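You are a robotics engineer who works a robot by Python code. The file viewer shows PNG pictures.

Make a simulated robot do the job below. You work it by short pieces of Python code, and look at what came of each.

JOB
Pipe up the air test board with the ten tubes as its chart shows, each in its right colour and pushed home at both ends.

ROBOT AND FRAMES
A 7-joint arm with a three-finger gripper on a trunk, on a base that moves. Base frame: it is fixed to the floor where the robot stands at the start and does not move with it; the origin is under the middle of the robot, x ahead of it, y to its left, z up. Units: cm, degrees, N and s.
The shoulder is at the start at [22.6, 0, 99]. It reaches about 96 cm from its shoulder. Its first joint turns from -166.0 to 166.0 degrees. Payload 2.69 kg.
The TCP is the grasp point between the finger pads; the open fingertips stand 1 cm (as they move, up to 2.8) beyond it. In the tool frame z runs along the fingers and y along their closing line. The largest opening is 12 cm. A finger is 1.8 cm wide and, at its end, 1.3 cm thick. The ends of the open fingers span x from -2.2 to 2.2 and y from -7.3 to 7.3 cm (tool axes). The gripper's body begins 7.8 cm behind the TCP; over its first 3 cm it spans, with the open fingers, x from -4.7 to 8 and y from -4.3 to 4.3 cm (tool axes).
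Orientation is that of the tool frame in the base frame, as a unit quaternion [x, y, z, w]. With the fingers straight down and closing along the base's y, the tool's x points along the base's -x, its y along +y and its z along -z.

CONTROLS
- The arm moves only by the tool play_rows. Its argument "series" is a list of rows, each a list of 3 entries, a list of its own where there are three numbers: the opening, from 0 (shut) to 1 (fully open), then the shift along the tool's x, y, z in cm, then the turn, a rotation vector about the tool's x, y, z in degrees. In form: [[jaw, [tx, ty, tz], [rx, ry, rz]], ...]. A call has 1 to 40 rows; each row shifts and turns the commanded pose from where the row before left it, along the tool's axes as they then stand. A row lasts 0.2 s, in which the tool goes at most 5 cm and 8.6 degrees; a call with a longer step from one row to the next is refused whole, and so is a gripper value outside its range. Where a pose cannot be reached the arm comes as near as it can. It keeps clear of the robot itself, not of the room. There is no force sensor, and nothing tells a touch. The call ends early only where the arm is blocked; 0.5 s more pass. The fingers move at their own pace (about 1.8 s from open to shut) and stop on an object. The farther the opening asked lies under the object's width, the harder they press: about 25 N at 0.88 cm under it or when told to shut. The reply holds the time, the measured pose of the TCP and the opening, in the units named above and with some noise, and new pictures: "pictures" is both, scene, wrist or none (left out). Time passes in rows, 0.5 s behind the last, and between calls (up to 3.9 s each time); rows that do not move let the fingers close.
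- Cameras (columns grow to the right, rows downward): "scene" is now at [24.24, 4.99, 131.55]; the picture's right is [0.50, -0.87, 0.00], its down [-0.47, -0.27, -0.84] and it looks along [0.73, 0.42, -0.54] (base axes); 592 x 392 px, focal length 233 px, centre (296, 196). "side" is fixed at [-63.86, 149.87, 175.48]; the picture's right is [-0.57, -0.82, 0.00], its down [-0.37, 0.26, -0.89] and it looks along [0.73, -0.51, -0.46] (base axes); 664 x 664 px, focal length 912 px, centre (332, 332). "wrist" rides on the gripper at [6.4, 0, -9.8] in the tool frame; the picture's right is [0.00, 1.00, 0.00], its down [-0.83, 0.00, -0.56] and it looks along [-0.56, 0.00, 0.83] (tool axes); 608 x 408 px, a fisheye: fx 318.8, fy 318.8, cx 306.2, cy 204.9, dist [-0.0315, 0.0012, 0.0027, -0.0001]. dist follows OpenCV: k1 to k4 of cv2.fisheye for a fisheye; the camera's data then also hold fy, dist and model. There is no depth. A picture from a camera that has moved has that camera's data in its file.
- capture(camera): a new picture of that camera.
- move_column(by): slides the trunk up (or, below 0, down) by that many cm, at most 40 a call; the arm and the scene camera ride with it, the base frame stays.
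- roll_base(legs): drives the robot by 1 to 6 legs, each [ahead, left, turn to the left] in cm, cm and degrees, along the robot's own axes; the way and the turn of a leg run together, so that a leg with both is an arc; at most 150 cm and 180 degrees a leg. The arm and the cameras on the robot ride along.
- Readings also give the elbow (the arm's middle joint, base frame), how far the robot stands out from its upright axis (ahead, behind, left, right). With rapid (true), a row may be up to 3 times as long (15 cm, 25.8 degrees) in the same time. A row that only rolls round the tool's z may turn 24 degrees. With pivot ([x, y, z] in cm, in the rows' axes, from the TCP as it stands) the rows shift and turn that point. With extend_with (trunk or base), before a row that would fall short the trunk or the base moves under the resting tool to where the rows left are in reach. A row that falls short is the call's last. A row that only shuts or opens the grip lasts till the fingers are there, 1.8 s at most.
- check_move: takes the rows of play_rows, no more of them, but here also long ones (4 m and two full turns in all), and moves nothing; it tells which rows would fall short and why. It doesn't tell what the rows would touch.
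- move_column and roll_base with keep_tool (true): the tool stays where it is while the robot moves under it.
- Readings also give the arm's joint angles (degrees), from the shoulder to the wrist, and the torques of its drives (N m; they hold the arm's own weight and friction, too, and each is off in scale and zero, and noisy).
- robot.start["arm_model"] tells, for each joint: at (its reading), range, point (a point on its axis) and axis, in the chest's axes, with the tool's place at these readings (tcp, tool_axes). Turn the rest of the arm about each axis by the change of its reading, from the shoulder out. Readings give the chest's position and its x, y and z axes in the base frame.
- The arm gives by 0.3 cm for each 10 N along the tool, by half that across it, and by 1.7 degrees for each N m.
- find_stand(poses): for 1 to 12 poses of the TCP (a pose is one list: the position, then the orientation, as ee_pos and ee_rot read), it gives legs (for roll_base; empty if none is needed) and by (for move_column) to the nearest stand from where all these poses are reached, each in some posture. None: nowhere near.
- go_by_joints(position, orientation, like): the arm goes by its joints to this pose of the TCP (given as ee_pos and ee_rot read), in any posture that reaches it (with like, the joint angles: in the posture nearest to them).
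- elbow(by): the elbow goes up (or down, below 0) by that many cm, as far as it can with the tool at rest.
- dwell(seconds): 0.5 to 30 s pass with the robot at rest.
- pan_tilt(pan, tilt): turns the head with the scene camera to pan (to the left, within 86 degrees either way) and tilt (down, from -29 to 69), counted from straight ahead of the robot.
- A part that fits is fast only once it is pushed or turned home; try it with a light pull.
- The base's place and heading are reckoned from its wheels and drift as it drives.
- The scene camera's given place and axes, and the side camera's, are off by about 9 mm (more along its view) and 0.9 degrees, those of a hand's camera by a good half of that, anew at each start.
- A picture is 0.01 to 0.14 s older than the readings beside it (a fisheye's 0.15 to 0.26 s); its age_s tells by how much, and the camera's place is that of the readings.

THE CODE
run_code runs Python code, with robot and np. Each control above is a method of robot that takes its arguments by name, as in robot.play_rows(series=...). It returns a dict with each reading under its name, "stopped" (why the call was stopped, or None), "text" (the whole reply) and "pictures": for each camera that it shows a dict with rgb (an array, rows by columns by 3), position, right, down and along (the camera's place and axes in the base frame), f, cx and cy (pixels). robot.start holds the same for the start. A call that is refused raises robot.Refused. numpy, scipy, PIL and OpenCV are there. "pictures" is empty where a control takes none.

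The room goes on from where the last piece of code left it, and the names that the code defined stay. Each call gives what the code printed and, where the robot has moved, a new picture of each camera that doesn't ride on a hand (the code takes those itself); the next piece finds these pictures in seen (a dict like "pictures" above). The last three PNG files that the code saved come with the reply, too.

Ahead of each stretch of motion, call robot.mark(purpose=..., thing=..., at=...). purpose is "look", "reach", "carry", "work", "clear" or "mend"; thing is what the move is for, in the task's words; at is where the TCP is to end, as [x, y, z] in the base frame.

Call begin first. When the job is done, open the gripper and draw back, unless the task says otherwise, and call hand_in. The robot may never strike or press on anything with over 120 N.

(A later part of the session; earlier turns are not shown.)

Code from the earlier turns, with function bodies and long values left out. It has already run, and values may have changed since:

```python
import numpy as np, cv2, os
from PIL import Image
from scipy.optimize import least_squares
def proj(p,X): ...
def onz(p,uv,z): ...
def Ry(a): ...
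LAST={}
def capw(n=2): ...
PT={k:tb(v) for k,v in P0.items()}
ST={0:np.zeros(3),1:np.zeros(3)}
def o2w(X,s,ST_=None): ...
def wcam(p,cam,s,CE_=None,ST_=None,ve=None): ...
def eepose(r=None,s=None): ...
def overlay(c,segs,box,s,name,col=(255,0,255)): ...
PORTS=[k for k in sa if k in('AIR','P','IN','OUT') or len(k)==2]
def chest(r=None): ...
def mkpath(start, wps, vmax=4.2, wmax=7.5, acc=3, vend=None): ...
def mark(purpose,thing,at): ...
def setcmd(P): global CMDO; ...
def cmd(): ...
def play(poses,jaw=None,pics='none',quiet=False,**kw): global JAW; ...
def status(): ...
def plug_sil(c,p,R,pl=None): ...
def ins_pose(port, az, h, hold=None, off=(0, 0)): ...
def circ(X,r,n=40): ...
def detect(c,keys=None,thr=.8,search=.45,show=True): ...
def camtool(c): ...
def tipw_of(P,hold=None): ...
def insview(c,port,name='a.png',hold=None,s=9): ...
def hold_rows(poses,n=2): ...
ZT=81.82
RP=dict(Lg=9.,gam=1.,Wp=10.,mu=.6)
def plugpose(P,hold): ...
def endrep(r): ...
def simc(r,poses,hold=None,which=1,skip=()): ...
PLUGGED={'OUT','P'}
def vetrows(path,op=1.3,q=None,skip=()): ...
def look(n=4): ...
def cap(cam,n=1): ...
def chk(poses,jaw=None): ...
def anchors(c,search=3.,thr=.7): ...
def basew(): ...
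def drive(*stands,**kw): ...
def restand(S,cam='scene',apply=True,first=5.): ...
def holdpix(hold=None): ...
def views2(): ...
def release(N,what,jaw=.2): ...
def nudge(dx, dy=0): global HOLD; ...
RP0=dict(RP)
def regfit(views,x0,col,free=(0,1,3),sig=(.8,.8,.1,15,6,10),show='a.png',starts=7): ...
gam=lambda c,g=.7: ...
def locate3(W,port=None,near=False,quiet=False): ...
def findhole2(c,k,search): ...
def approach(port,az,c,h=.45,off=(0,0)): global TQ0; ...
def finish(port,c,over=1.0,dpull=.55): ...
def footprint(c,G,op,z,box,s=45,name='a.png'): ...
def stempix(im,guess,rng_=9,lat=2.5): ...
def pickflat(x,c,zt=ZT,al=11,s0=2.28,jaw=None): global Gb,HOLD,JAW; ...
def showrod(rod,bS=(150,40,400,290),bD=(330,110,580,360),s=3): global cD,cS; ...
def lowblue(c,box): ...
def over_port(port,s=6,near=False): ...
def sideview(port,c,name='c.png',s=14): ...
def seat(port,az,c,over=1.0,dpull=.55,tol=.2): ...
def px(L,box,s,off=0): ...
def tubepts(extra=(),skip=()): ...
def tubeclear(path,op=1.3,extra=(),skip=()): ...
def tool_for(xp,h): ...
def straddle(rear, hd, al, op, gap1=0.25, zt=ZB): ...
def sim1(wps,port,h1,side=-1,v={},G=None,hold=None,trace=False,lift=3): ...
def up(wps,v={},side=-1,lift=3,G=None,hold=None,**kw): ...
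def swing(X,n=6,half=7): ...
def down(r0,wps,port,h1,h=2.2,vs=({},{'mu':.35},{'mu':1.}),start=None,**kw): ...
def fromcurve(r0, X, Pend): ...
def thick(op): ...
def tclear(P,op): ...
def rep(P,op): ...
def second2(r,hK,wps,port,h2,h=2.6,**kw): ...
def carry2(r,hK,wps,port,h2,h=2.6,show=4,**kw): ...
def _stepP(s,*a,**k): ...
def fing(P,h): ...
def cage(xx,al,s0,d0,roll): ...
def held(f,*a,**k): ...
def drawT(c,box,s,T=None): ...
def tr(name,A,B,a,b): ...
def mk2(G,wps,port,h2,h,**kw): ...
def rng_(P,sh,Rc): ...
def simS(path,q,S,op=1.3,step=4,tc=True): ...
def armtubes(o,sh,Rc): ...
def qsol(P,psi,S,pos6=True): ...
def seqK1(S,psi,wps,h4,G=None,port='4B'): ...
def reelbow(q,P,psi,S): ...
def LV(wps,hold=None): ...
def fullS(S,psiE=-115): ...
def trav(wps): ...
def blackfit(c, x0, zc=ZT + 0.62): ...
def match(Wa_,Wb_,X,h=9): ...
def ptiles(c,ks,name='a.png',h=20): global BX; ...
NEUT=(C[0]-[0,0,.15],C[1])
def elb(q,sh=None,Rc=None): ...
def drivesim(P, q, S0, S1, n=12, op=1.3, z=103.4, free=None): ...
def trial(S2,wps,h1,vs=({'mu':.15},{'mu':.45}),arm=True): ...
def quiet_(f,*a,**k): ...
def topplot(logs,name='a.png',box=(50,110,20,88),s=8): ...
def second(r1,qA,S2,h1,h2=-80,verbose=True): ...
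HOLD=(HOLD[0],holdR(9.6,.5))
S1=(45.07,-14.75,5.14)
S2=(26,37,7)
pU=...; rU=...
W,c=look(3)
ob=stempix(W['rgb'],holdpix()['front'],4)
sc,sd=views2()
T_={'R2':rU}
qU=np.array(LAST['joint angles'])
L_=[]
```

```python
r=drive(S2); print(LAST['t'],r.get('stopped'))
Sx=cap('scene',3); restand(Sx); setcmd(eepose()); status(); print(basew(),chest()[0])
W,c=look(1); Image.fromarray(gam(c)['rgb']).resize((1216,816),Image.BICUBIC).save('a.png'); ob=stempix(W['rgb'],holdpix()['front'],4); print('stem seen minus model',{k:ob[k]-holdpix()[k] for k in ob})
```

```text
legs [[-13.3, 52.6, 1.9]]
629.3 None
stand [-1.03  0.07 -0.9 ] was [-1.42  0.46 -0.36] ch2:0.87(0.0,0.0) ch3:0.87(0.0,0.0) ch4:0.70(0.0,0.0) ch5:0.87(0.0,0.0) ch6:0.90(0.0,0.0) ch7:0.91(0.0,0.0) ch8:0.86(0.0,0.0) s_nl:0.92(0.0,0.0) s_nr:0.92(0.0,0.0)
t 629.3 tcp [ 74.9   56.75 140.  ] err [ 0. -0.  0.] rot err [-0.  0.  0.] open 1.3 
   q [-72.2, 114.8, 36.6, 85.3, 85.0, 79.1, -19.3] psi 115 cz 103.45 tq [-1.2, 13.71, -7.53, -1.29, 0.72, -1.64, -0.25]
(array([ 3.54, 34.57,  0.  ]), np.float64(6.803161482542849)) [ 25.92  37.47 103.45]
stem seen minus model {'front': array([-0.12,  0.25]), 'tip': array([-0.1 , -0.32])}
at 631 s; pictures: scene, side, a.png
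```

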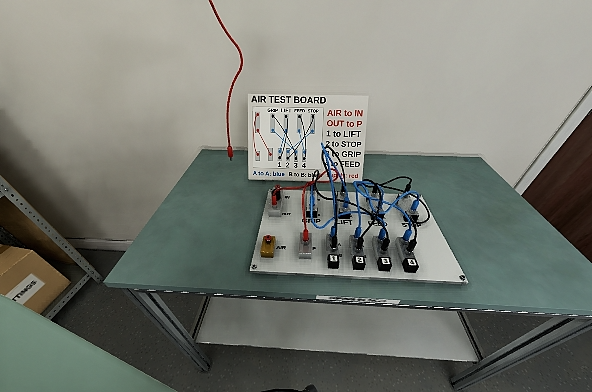

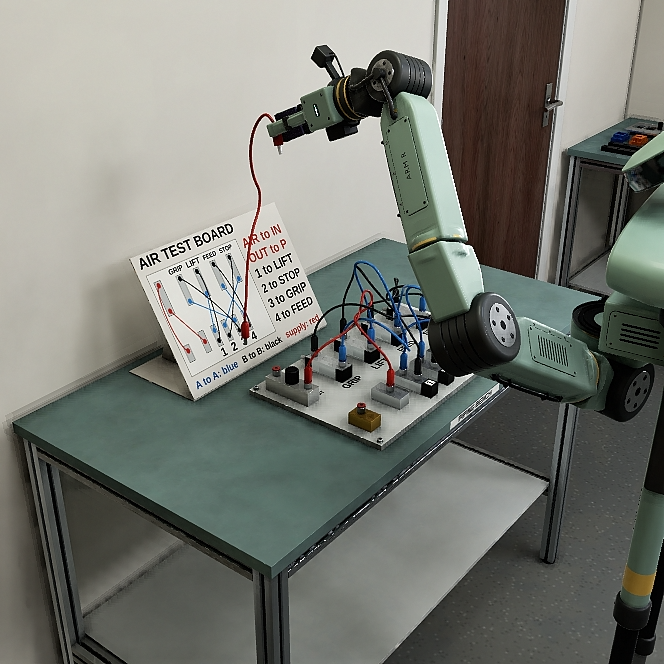

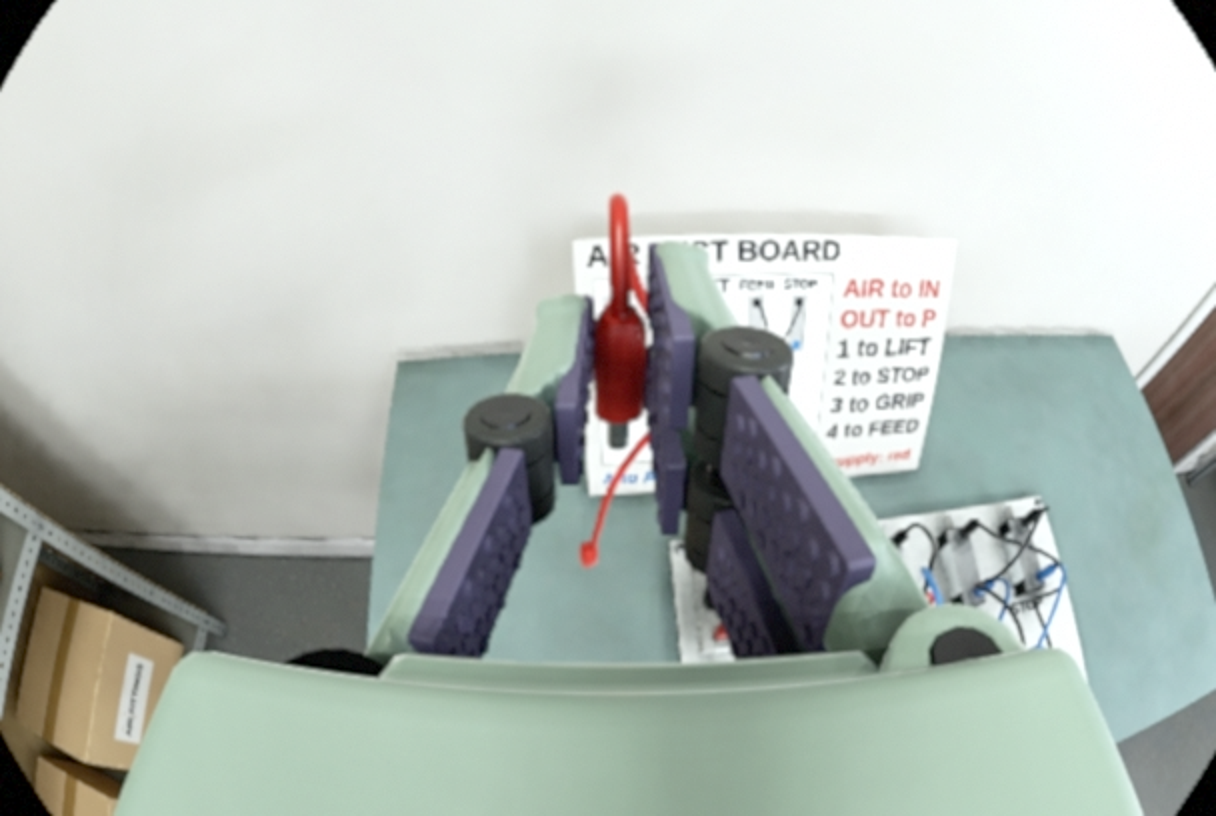

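```python
S2=(*chest()[0][:2],basew()[1]); qU=np.array(LAST['joint angles'])
rH=rU.copy(); rH.log=[]; RP.update(RP0); simc(rH,mkpath(pU[-1],[cmd()])+[cmd()]*4,HOLD); print(endrep(rH))
RES={}
for i,(wps,h1) in enumerate([([([68,68,122],5,15),([63,72,110],0,15),([64,61,101],-22,5)],-45),
                             ([([69,67,121],8,15),([64,70,109],10,15),([64,59,99],-12,5)],-35),
                             ([([70,66,120],8,15),([66,68,108],10,15),([65,58,99],-15,5)],-40)]):
    print(h1); r1,p=down(rH,wps,'AIR',h1,h=2.4,vs=({'mu':.3},{'mu':.6},{'mu':.12}),wmax=7.8,vmax=3.6); o=vetrows(p+[ins_pose('AIR',h1,-1.5)]); print('   ',elb(o[-1][0]),chk(p+[ins_pose('AIR',h1,-1.5)])); second(r1,o[-1][0],S2,h1,-82); RES[i]=(r1,p,o)
topplot([RES[i][0].log[::2]+[RES[i][0].pts()] for i in RES])
```

```text
free end front [ 85.   58.2 100.4] az 147 el 88
-45
   {'mu': 0.3} free end front [72.2 70.  82.5] az 104 el -0 (11.5, 'cam', 'blk') (83, 24) apex [84. 49. 84.] leg [76. 60. 82.]
   {'mu': 0.6} free end front [73.9 71.  82.5] az 100 el -0 (12.04, 'cam', 'OUTplug') (81, 31) apex [84. 49. 84.] leg [77. 61. 82.]
   {'mu': 0.12} free end front [70.7 59.2 82.5] az 114 el 0 (2.87, 'cam', 'OUTplug') (82, -26) apex [82. 38. 85.] leg [75. 50. 83.]
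  end q [-103.   21.   67.  130.   84.   82.   42.] psi 160 min margin 9.9 max step 7 arm (7.3, 'table') err 0.02
  rows 22 hand ((0.22, 'pair', 'AIR'), 21) psi [115, 117, 121, 126, 132, 136, 142, 147, 150, 153, 155]
    (array([24., 52., 70.]), array([49., 64., 94.])) every row is in reach
  end q [-67.  87.  80.  93. 101. 105.  59.] psi 99 min margin 3.3 max step 12 arm (7.8, 'table') err 0.01
  end q [-42.  65.  48.  50.  56.  97.  81.] psi 138 min margin 3.0 max step 6 arm (2.9, 'table') err 0.01
   IN clear [(0.22, 'pair', 'IN'), (0.84, 'pair', 'knob'), (1.66, 'pair', 'reg')] (array([50., 61., 90.]), array([84., 72., 94.]))
-35
   {'mu': 0.3} free end front [73.3 69.4 82.5] az 104 el -0 (10.75, 'cam', 'OUTplug') (84, 14) apex [85. 48. 85.] leg [77. 60. 82.]
   {'mu': 0.6} free end front [75.4 68.5 82.4] az 89 el 0 (9.51, 'cam', 'OUTplug') (130, -12) apex [79. 45. 86.] leg [75. 58. 83.]
   {'mu': 0.12} free end front [70.3 67.6 82.5] az 115 el -0 (10.11, 'cam', 'blk') (87, 12) apex [85. 48. 85.] leg [75. 59. 82.]
  end q [-120.   25.   86.  138.   91.   70.   36.] psi 154 min margin 4.3 max step 10 arm (9.9, 'table') err 0.02
  rows 22 hand ((0.22, 'pair', 'AIR'), 21) psi [115, 116, 118, 121, 124, 127, 133, 139, 144, 148, 149]
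    (array([19., 52., 71.]), array([46., 61., 94.])) every row is in reach
  end q [-66.  92.  85.  91.  96. 100.  58.] psi 92 min margin 8.0 max step 12 arm (10.5, 'table') err 0.02
  end q [-44.  66.  53.  50.  51.  95.  82.] psi 132 min margin 5.7 max step 6 arm (3.7, 'table') err 0.01
   IN clear [(0.22, 'pair', 'IN'), (0.84, 'pair', 'knob'), (1.66, 'pair', 'reg')] (array([50., 62., 91.]), array([84., 72., 94.]))
-40
   {'mu': 0.3} free end front [75.4 68.  82.4] az 97 el 0 (8.89, 'cam', 'OUTplug') (102, 17) apex [83. 45. 88.] leg [77. 58. 84.]
   {'mu': 0.6} free end front [76.8 68.3 82.4] az 93 el 0 (8.96, 'cam', 'OUTplug') (101, 19) apex [83. 45. 88.] leg [78. 58. 84.]
   {'mu': 0.12} free end front [73.1 67.2 82.4] az 105 el 0 (8.83, 'cam', 'OUTplug') (104, 14) apex [83. 45. 88.] leg [76. 58. 84.]
  end q [-115.   29.   83.  134.   84.   69.   40.] psi 149 min margin 6.8 max step 9 arm (9.1, 'table') err 0.01
  rows 21 hand ((0.22, 'pair', 'AIR'), 20) psi [115, 116, 117, 119, 121, 124, 132, 138, 143, 145, 149]
    (array([19., 55., 72.]), array([47., 63., 94.])) every row is in reach
  end q [-64.  92.  85.  90.  96.  99.  64.] psi 92 min margin 8.8 max step 11 arm (9.6, 'table') err 0.02
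  end q [-44.  67.  54.  50.  50.  95.  82.] psi 131 min margin 6.1 max step 6 arm (3.8, 'table') err 0.01
   IN clear [(0.22, 'pair', 'IN'), (0.84, 'pair', 'knob'), (1.66, 'pair', 'reg')] (array([50., 62., 91.]), array([84., 72., 94.]))
at 631 s; pictures: scene, side, a.png
```

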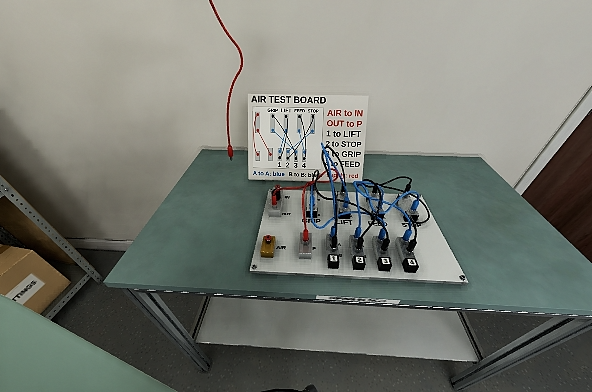

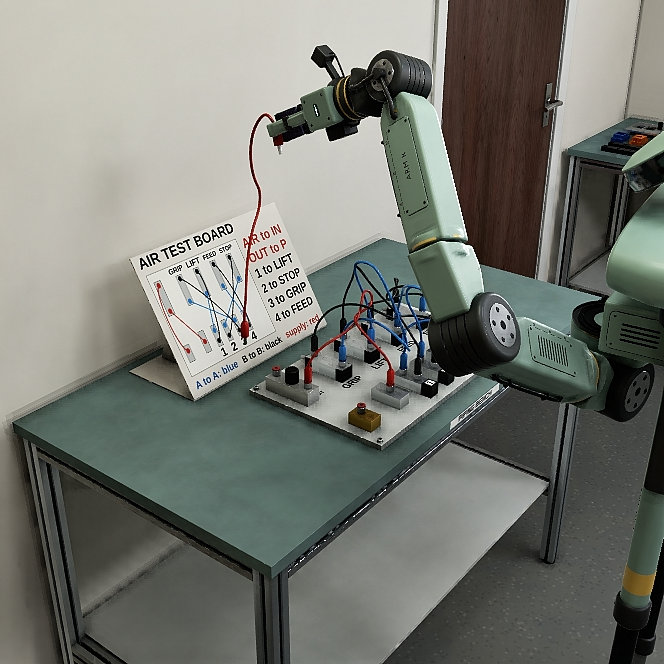

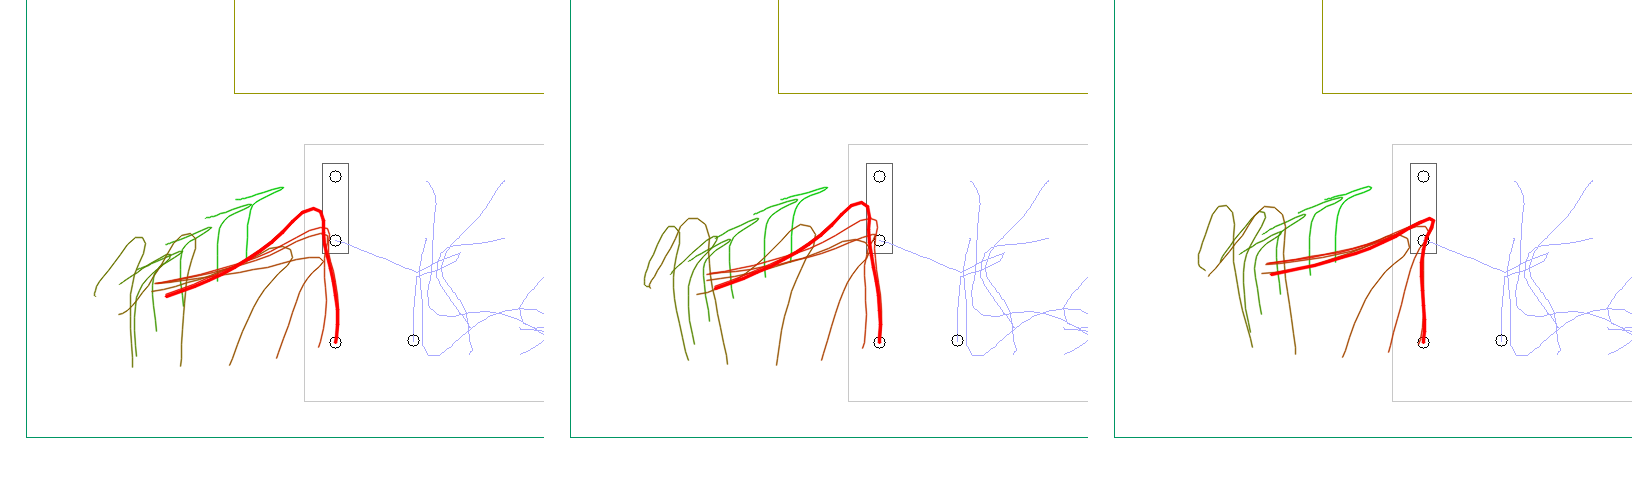

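```python
RES={}
for i,(wps,h1) in enumerate([([([68,68,121],8,15),([63,72,107],10,15),([63,66,95],0,10),([65,55,91.5],-22,3)],-40),
                             ([([69,67,121],12,15),([64,70,107],20,20),([64,63,94],10,15),([65.5,54,91],-15,5)],-38),
                             ([([68,68,121],8,15),([63,74,108],10,20),([63,69,96],5,20),([65,57,92],-18,8)],-40)]):
    print(h1); r1,p=down(rH,wps,'AIR',h1,h=2.4,vs=({'mu':.3},{'mu':.6},{'mu':.12}),wmax=7.8,vmax=3.6); o=vetrows(p); print('   ',elb(o[-1][0])); RES[i]=(r1,p,o)
topplot([RES[i][0].log[::2]+[RES[i][0].pts()] for i in RES])
```

```text
-40
   {'mu': 0.3} free end front [72.7 70.2 82.5] az 103 el -0 (11.63, 'cam', 'OUTplug') (82, 22) apex [84. 49. 84.] leg [76. 61. 82.]
   {'mu': 0.6} free end front [74.2 70.9 82.5] az 98 el -0 (11.83, 'cam', 'OUTplug') (81, 24) apex [84. 49. 84.] leg [77. 61. 82.]
   {'mu': 0.12} free end front [69.5 68.3 82.5] az 115 el -0 (10.39, 'cam', 'blk') (83, 16) apex [84. 49. 84.] leg [75. 59. 82.]
  end q [-108.   35.   75.  136.   82.   67.   33.] psi 146 min margin 6.1 max step 8 arm (11.4, 'table') err 0.01
  rows 22 hand ((4.12, 'pair', 'AIR'), 21) psi [116, 117, 120, 123, 126, 129, 132, 138, 143, 146, 146]
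    (array([20., 58., 74.]), array([47., 63., 98.]))
-38
   {'mu': 0.3} free end front [73.4 70.5 82.5] az 101 el -0 (11.74, 'cam', 'OUTplug') (81, 22) apex [84. 49. 84.] leg [76. 61. 82.]
   {'mu': 0.6} free end front [74.9 71.1 82.5] az 96 el -0 (11.89, 'cam', 'OUTplug') (80, 23) apex [84. 49. 84.] leg [77. 61. 82.]
   {'mu': 0.12} free end front [69.9 67.4 82.5] az 115 el -0 (9.91, 'cam', 'blk') (89, 14) apex [85. 48. 85.] leg [75. 59. 82.]
  end q [-112.   40.   80.  137.   82.   60.   33.] psi 140 min margin 0.0 max step 11 arm (12.2, 'table') err 0.86
  rows 23 hand ((4.12, 'pair', 'AIR'), 22) psi [115, 116, 117, 117, 116, 116, 118, 124, 135, 138, 139, 140]
    (array([18., 60., 76.]), array([47., 62., 98.]))
-40
   {'mu': 0.3} free end front [73.6 70.6 82.5] az 101 el -0 (11.74, 'cam', 'OUTplug') (81, 23) apex [84. 49. 84.] leg [77. 61. 82.]
   {'mu': 0.6} free end front [76.  71.8 82.5] az 94 el -0 (12.39, 'cam', 'OUTplug') (77, 30) apex [84. 49. 84.] leg [78. 62. 82.]
   {'mu': 0.12} free end front [69.3 68.2 82.5] az 115 el -0 (10.32, 'cam', 'blk') (83, 15) apex [84. 49. 84.] leg [75. 59. 82.]
  end q [-108.   35.   75.  136.   82.   67.   33.] psi 146 min margin 7.0 max step 8 arm (11.4, 'table') err 0.01
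  rows 23 hand ((4.12, 'pair', 'AIR'), 22) psi [115, 117, 119, 123, 126, 127, 128, 130, 136, 141, 145, 146]
    (array([20., 58., 74.]), array([47., 63., 98.]))
at 631 s; pictures: a.png
```

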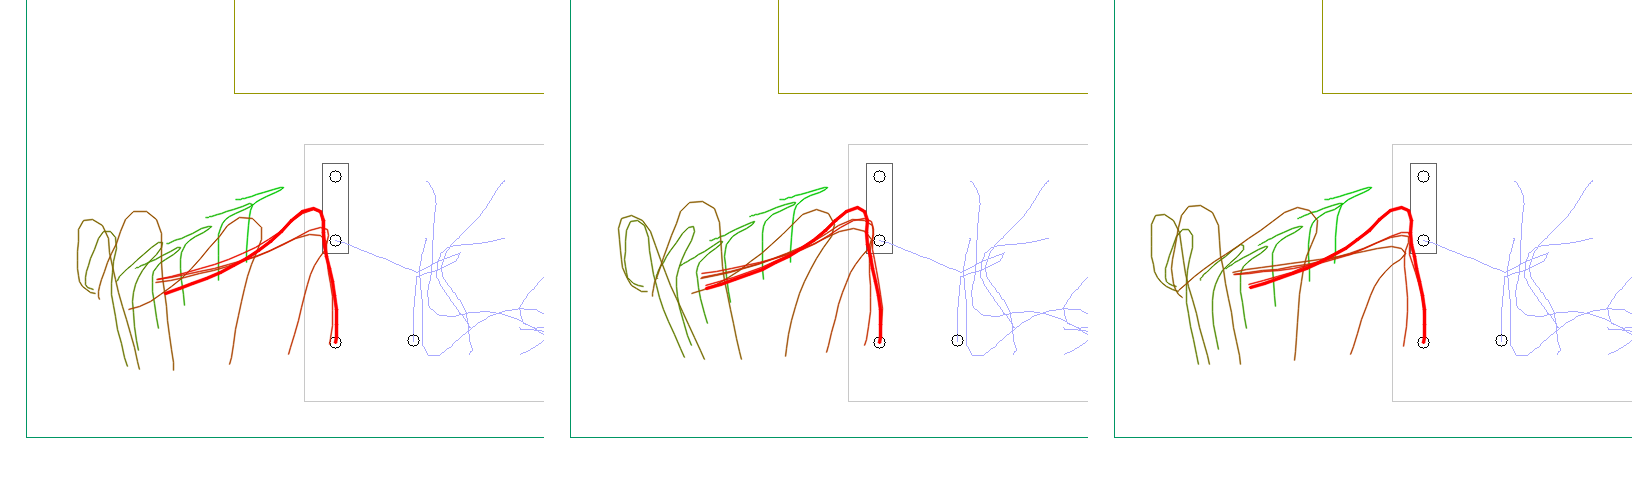

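```python
r1,p,o=RES[0]; h1=-40; t_=chk(hold_rows(p)+[ins_pose('AIR',h1,-1.5)]); print(t_)
if 'every row' in t_:
    mark('carry','red tube end to AIR',ins_pose('AIR',h1,2.4)[0])
    play(hold_rows(p),0); print(elb(np.array(LAST['joint angles'])))
    W,c=over_port('AIR')
```

```text
every row is in reach
t 635.7 tcp [65.12 47.69 93.78] err [ 0.08 -0.14 -0.03] rot err [0.18 0.03 0.33] open 1.3 
   q [-107.9, 34.2, 74.9, 136.2, 82.9, 66.8, 33.4] psi 147 cz 103.46 tq [-0.97, 7.34, -6.0, 6.41, -0.81, -1.55, -0.27]
(array([20., 58., 74.]), array([47., 63., 98.]))
seen ['AIR'] corr [ 0.23  0.    0.   -0.    0.09 -0.01] res 0.02
tip rel AIR [-0.11 -0.19  2.12] axis [ 0.    0.01 -1.  ]
stem seen minus model {'front': array([-0.12,  0.75]), 'tip': array([-0.1 ,  0.18])}
at 636 s; pictures: scene, side, b.png, a.png
```

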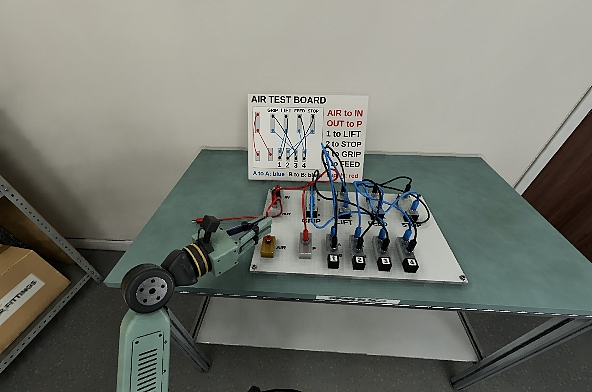

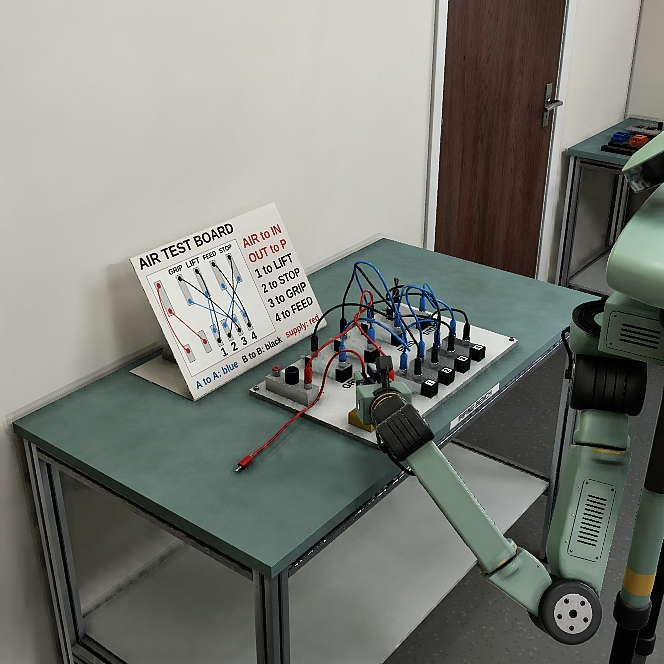

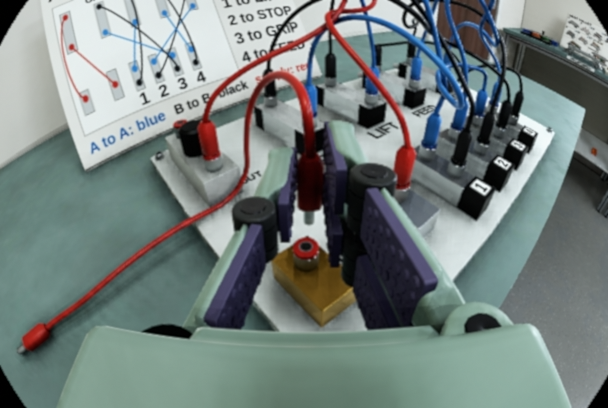

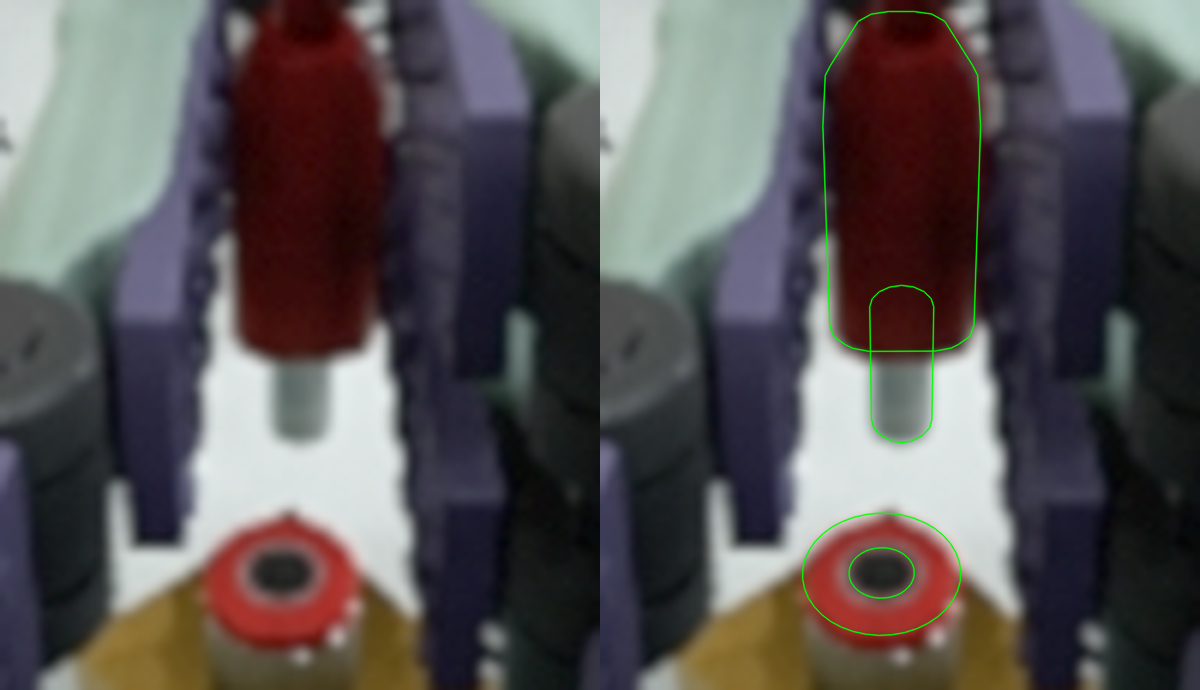

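```python
def plugtiles(c,ks,name='a.png',h=32,s=6):
    ims=[]
    for k in ks:
        X=PT[k]; q=np.round(proj(c,X+[0,0,.8*(k in PLUGGED)])).astype(int); box=(q[0]-h,q[1]-h,q[0]+h,q[1]+h)
        L=(plug_sil(c,X+[0,0,0.],Ry(90)) if k in PLUGGED else [])+[circ(X,.76 if k in PORTS else .42)]
        ims.append(overlay(gam(c),L,box,s,None,(0,255,0)))
    n=(len(ims)+1)//2; ims+=[ims[0]*0]*(2*n-len(ims)); Image.fromarray(np.vstack([np.hstack(ims[:n]),np.hstack(ims[n:])])).save(name)
c0=wcam(W,'wrist',max(ST)); print(camtool(c0)[0],camtool(c)[0],eepose()[0]); print('raw tip rel',tipw_of(camtool(c0))[0]-PT['AIR'])
plugtiles(c,['AIR','P','OUT','s_fl','1B','1A','4B','s_nr']); sideview('AIR',c)
```

```text
[65.07 47.8  93.53] [64.91 47.61 93.52] [65.12 47.69 93.78]
raw tip rel [0.06 0.01 2.12]
at 636 s; pictures: a.png, c.png
```

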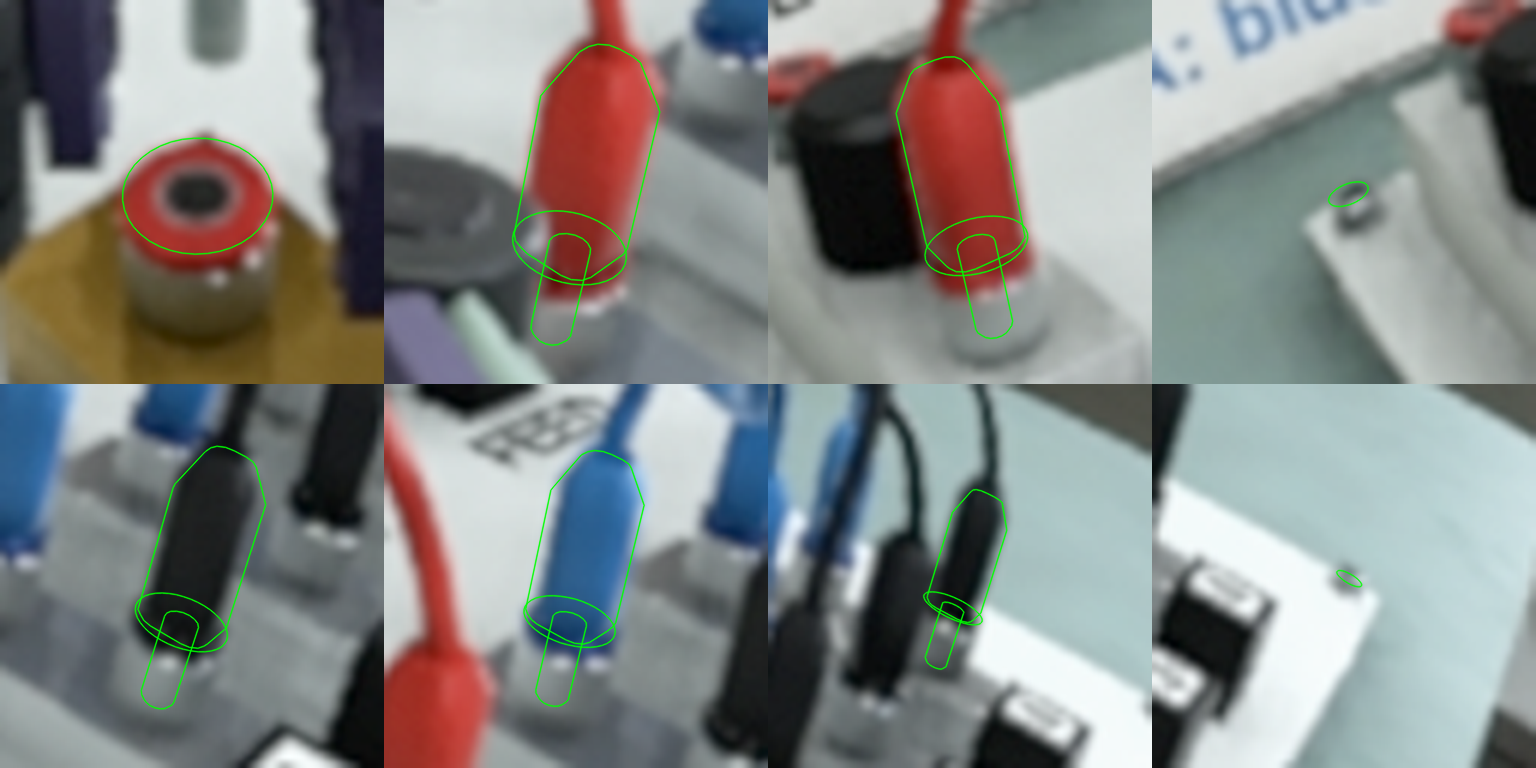

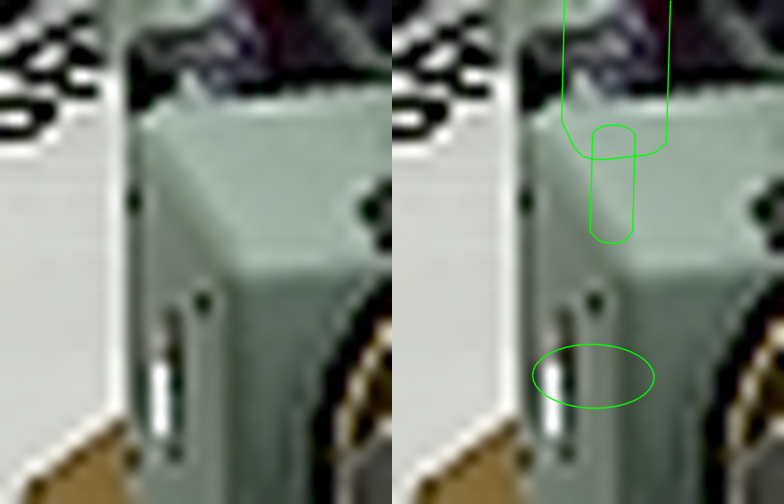

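```python
W=capw(6); c0=wcam(W,'wrist',max(ST)); print('raw tool',camtool(c0)[0],'ee',o2w(W['eem'][0],max(ST)) if 'eem' in W else None)
o=anchors(c0,1.5); print({k:(round(v[2],2),np.round(v[3],2).tolist(),np.round(v[1]-proj(c0,v[0]),1).tolist()) for k,v in o.items()})
```

```text
raw tool [65.07 47.8  93.53] ee None
{'ch2': (0.91, [-0.2, 0.2], [-0.8, 1.8]), 's_nr': (0.85, [0.3, 0.9], [-2.3, 0.5])}
at 636 s; pictures: none, as the robot has not moved
```

```python
def multifit(W,obs,apply=False):
    s=max(ST); X=np.array([o[0] for o in obs]); uv=np.array([o[1] for o in obs]); sg=np.array([o[2] for o in obs]); x0=ST[s].copy()
    f=lambda x:np.r_[((proj(wcam(W,'wrist',s,ST_={**ST,s:x[:3]},ve=x[3:]),X)-uv)/sg[:,None]).ravel(),(x[:3]-x0)/[.4,.4,.4],x[3:]/([.08]*3+[.15]*3)]
    r=least_squares(f,np.r_[x0,np.zeros(6)],loss='soft_l1'); c=wcam(W,'wrist',s,ST_={**ST,s:r.x[:3]},ve=r.x[3:])
    print('stand',x0,'->',r.x[:3],'ve',r.x[3:],'res',np.round(proj(c,X)-uv,1).tolist())
    if apply: ST[s]=r.x[:3]
    return c
od=detect(c0,show=False); print(od)
obs=[(PT['AIR'],od['AIR'],.15),(o['ch2'][0],o['ch2'][1],.6),(o['s_nr'][0],o['s_nr'][1],.8)]
q=np.round(proj(c,PT['s_fl'])).astype(int); obs.append((PT['s_fl'],q-32+np.array([1356-1152+.5,203+.5])/6-.5,.8))
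cm=multifit(W,obs); print('tip rel',tipw_of(camtool(cm))[0]-PT['AIR'])
plugtiles(cm,['AIR','P','OUT','s_fl','1B','1A','4B','s_nr'])
```

```text
{'AIR': array([305.33, 245.86])}
stand [-1.03  0.07 -0.9 ] -> [-1.34 -0.02 -0.9 ] ve [ 0.01 -0.05 -0.06  0.25 -0.02  0.05] res [[0.0, 0.0], [-0.2, -0.2], [0.5, 0.0], [-0.5, -0.5]]
tip rel [-0.21 -0.12  2.26]
at 636 s; pictures: a.png
```

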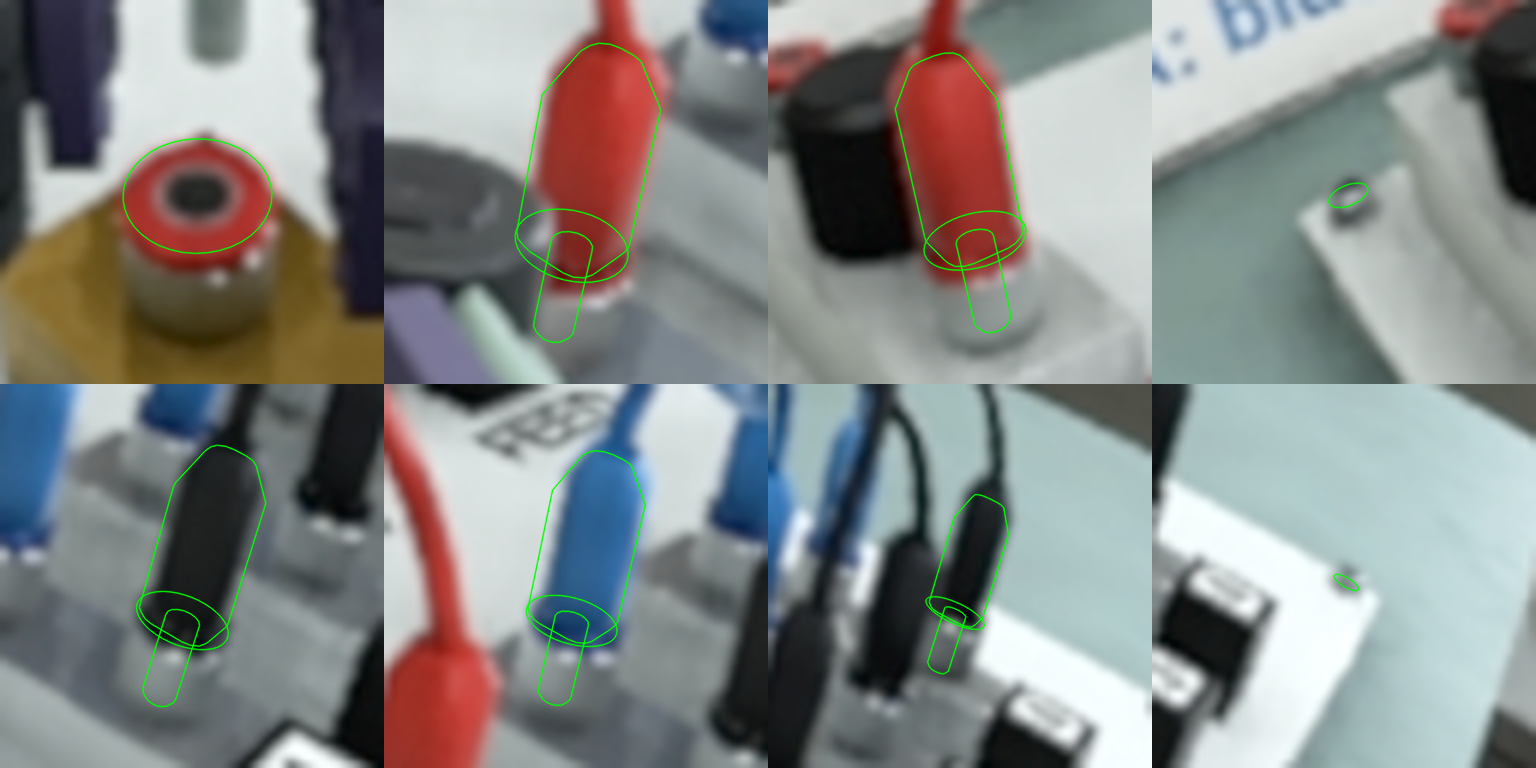

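```python
cm=multifit(W,obs,apply=True); VE=None
nudge(-.1,.2)
mark('work','red tube end into AIR',ins_pose('AIR',h1,-1.5)[0])
W,c,ok=approach('AIR',h1,cm); print(ok,eepose()[0]-cmd()[0])
W=capw(5); c0=wcam(W,'wrist',max(ST)); o=anchors(c0,1.5); print({k:(round(v[2],2),np.round(v[1]-proj(c0,v[0]),1).tolist()) for k,v in o.items()}); c,oo=locate3(W,'AIR',near=True)
obs=[(PT['AIR'],oo['AIR'],.15)]+[(v[0],v[1],.7) for k,v in o.items() if v[2]>.8]
cm=multifit(W,obs); print('tip rel',tipw_of(camtool(cm))[0]-PT['AIR']); insview(gam(cm),'AIR','a.png',s=6)
```

```text
stand [-1.03  0.07 -0.9 ] -> [-1.34 -0.02 -0.9 ] ve [ 0.01 -0.05 -0.06  0.25 -0.02  0.05] res [[0.0, 0.0], [-0.2, -0.2], [0.5, 0.0], [-0.5, -0.5]]
home clearance [(0.23, 'pair', 'AIR'), (1.67, 'pair', 'blk'), (4.35, 'pair', 'board')]
no marks seen
  AIR ncc 0.94 [-0.28  0.08]
seen ['AIR'] corr [-0.1  -0.17  0.01  0.07 -0.05  0.  ] res 0.01
tip rel AIR [0.03 0.13 0.48] axis [-0. -0. -1.]
True [ 0.16  0.04 -0.1 ]
{'ch2': (0.88, [1.5, 2.3]), 's_nr': (0.84, [0.4, 1.6])}
no marks seen
  AIR ncc 0.94 [-0.28  0.08]
seen ['AIR'] corr [-0.1  -0.17  0.01  0.07 -0.05  0.  ] res 0.01
stand [-1.34 -0.02 -0.9 ] -> [-1.2   0.01 -0.89] ve [-0.   -0.06 -0.05  0.22 -0.04  0.02] res [[0.0, -0.0], [-0.7, -0.5], [0.3, 0.0]]
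tip rel [0.03 0.13 0.47]
tip rel AIR [0.03 0.13 0.47] axis [ 0.   -0.01 -1.  ]
at 637 s; pictures: scene, side, a.png
```

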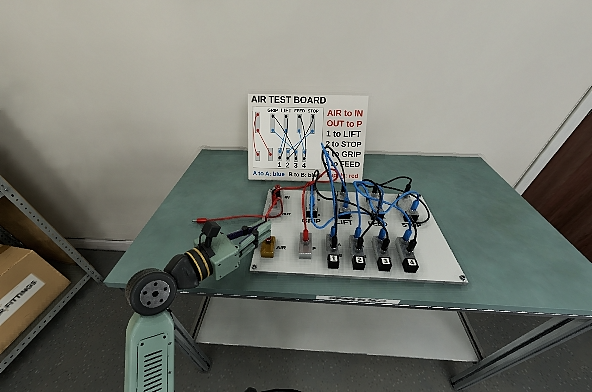

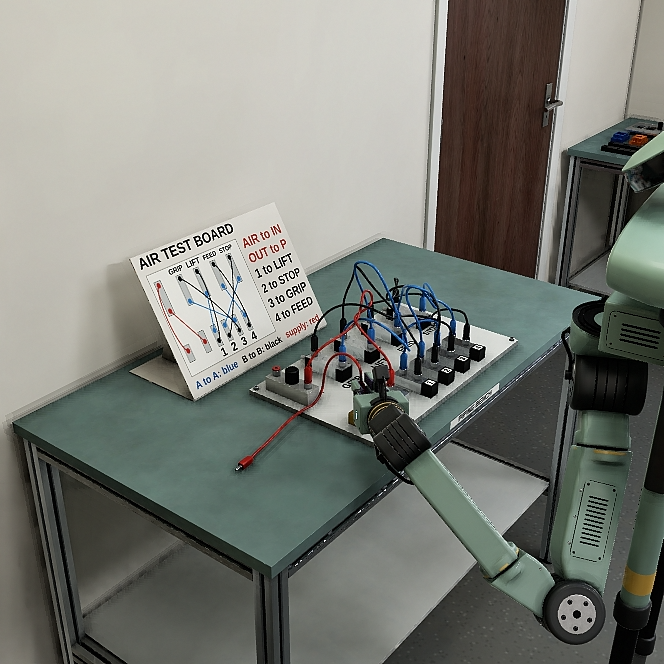

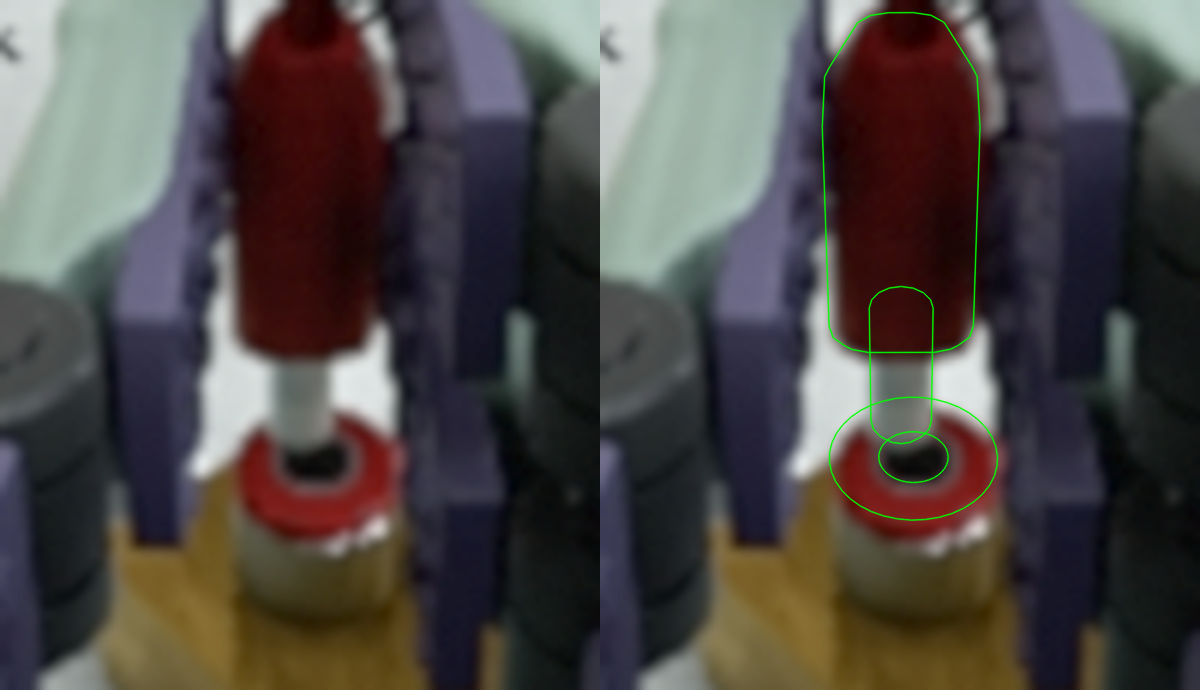

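```python
h=findhole2(cm,'AIR',.3); print(h)
obs[0]=(PT['AIR'],h[0],.15); cm=multifit(W,obs); insview(gam(cm),'AIR','a.png',s=6); print(findhole2(cm,'AIR',.3))
ob=stempix(W['rgb'],holdpix()['front'],4); print('stem seen minus model',{k:ob[k]-holdpix()[k] for k in ob})
sc=wcam(cap('scene',6),'scene',max(ST)); hp=plugpose(camtool(cm),HOLD); q=np.round(proj(sc,PT['AIR'])).astype(int); box=(q[0]-14,q[1]-24,q[0]+14,q[1]+12)
Image.fromarray(np.hstack([overlay(gam(sc),[],box,16,None),overlay(gam(sc),plug_sil(sc,*hp)+[circ(PT['AIR'],.8)],box,16,None,(0,255,0))])).save('b.png')
```

```text
(array([311.12, 227.95]), 0.974327802658081, array([-0.1 ,  0.05,  0.  ]))
stand [-1.34 -0.02 -0.9 ] -> [-1.12 -0.04 -0.95] ve [-0.   -0.08 -0.05  0.16 -0.03  0.02] res [[0.0, -0.0], [-1.1, -0.3], [0.5, 0.1]]
tip rel AIR [0.13 0.08 0.48] axis [-0.   -0.01 -1.  ]
(array([311.13, 227.94]), 0.974290668964386, array([0., 0., 0.]))
stem seen minus model {'front': array([0.12, 0.5 ]), 'tip': array([0.14, 0.94])}
at 637 s; pictures: a.png, b.png
```

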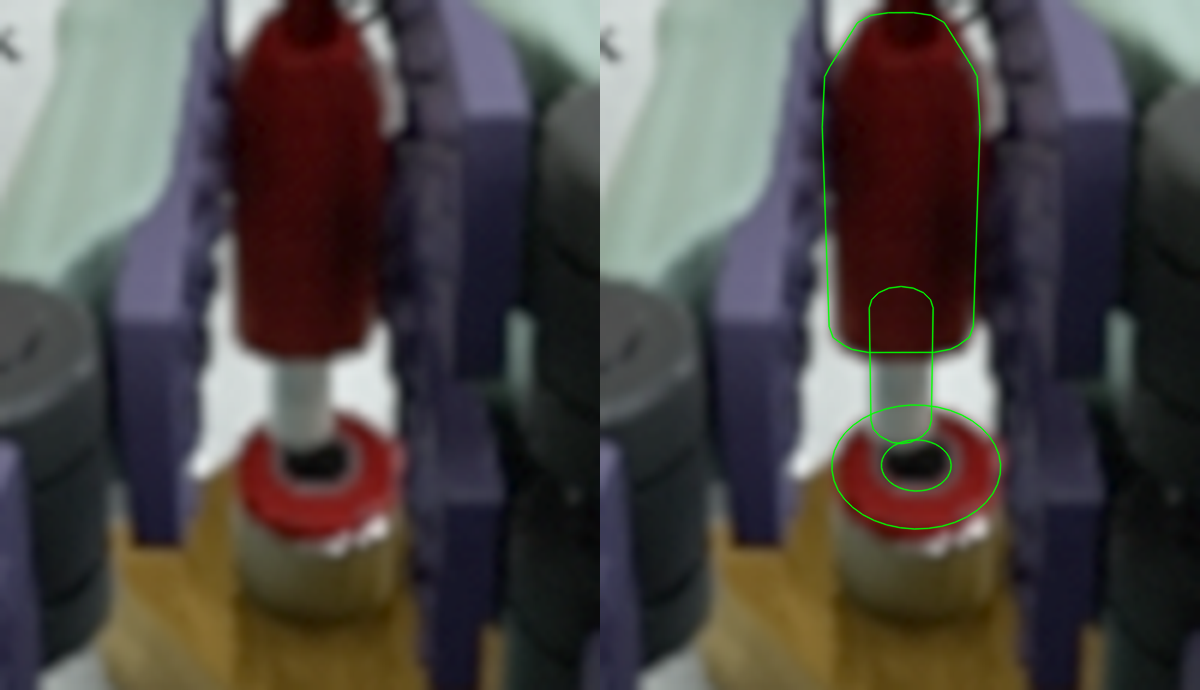

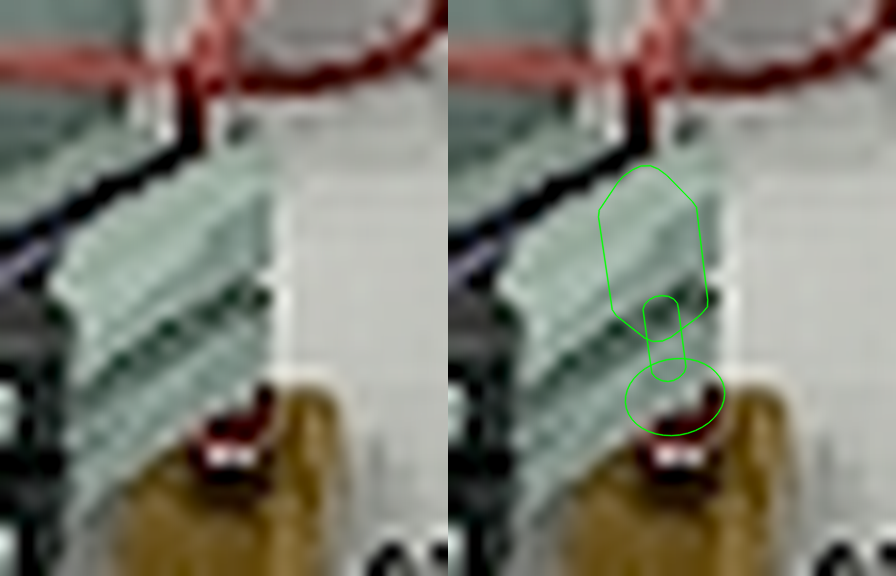

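```python
nudge(.1,.4); finish('AIR',cm,over=1.0,dpull=.33)
```

```text
entered: F [-1.24  1.2   5.93]
pushed: F [-0.66  3.88 20.81] ee z 89.83 err [-0.1   0.16  0.78]
no marks seen
tip rel [-0.21  0.04 -1.61]
pull: up 1.15 F [ -1.26   2.7  -11.08] ee z 90.07
at 640 s; pictures: scene, side, b.png
```

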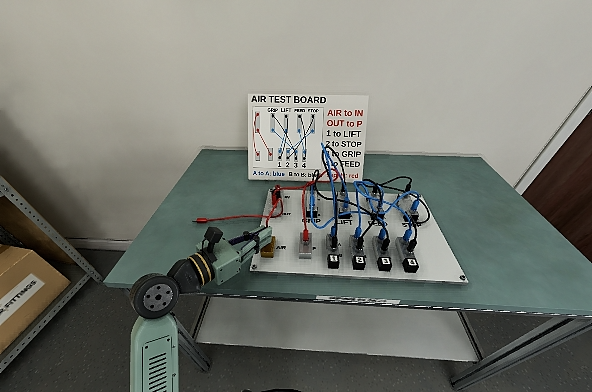

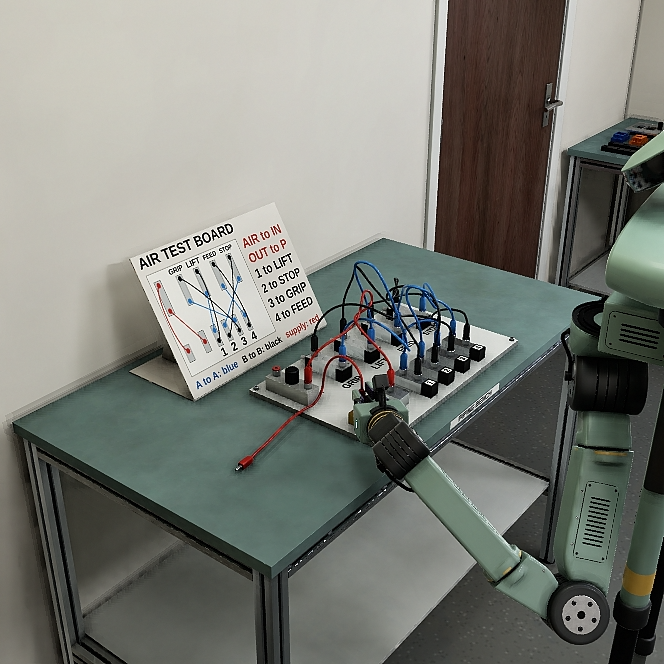

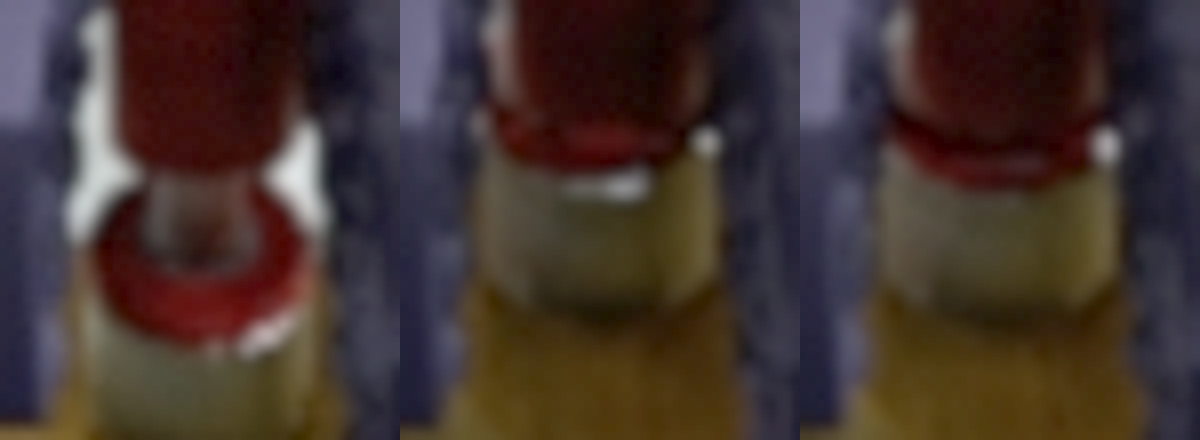

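```python
PLUGGED.add('AIR'); release(NEUT,'red tube end in AIR',.21); status()
W,c=look(3); sc,sd=views2()
Image.fromarray(gam(c)['rgb']).resize((1216,816),Image.BICUBIC).save('b.png')
f0=onz(sd,np.array([241.,464.5]),ZT+.6); f1=onz(sc,np.array([197.,220.]),ZT+.6); print(f0,f1)
x=regfit([sc,sd,c],[f1[0],f1[1],ZT+.6,110,0,0],'red',show='a.png')
```

```text
t 640.9 tcp [64.98 47.74 89.95] err [ 0.11 -0.04  0.12] rot err [ 0.06  0.46 -0.02] open 2.48 
   q [-114.0, 29.3, 81.8, 133.8, 84.1, 69.4, 39.5] psi 150 cz 103.35 tq [-0.36, 3.67, -4.87, 6.22, -1.13, -1.3, -0.06]
[76.25 69.05 82.42] [76.1  69.59 82.42]
region fit [75.82 69.19 82.42 92.93  0.    0.  ] score 77.2
at 641 s; pictures: scene, side, b.png, a.png
```

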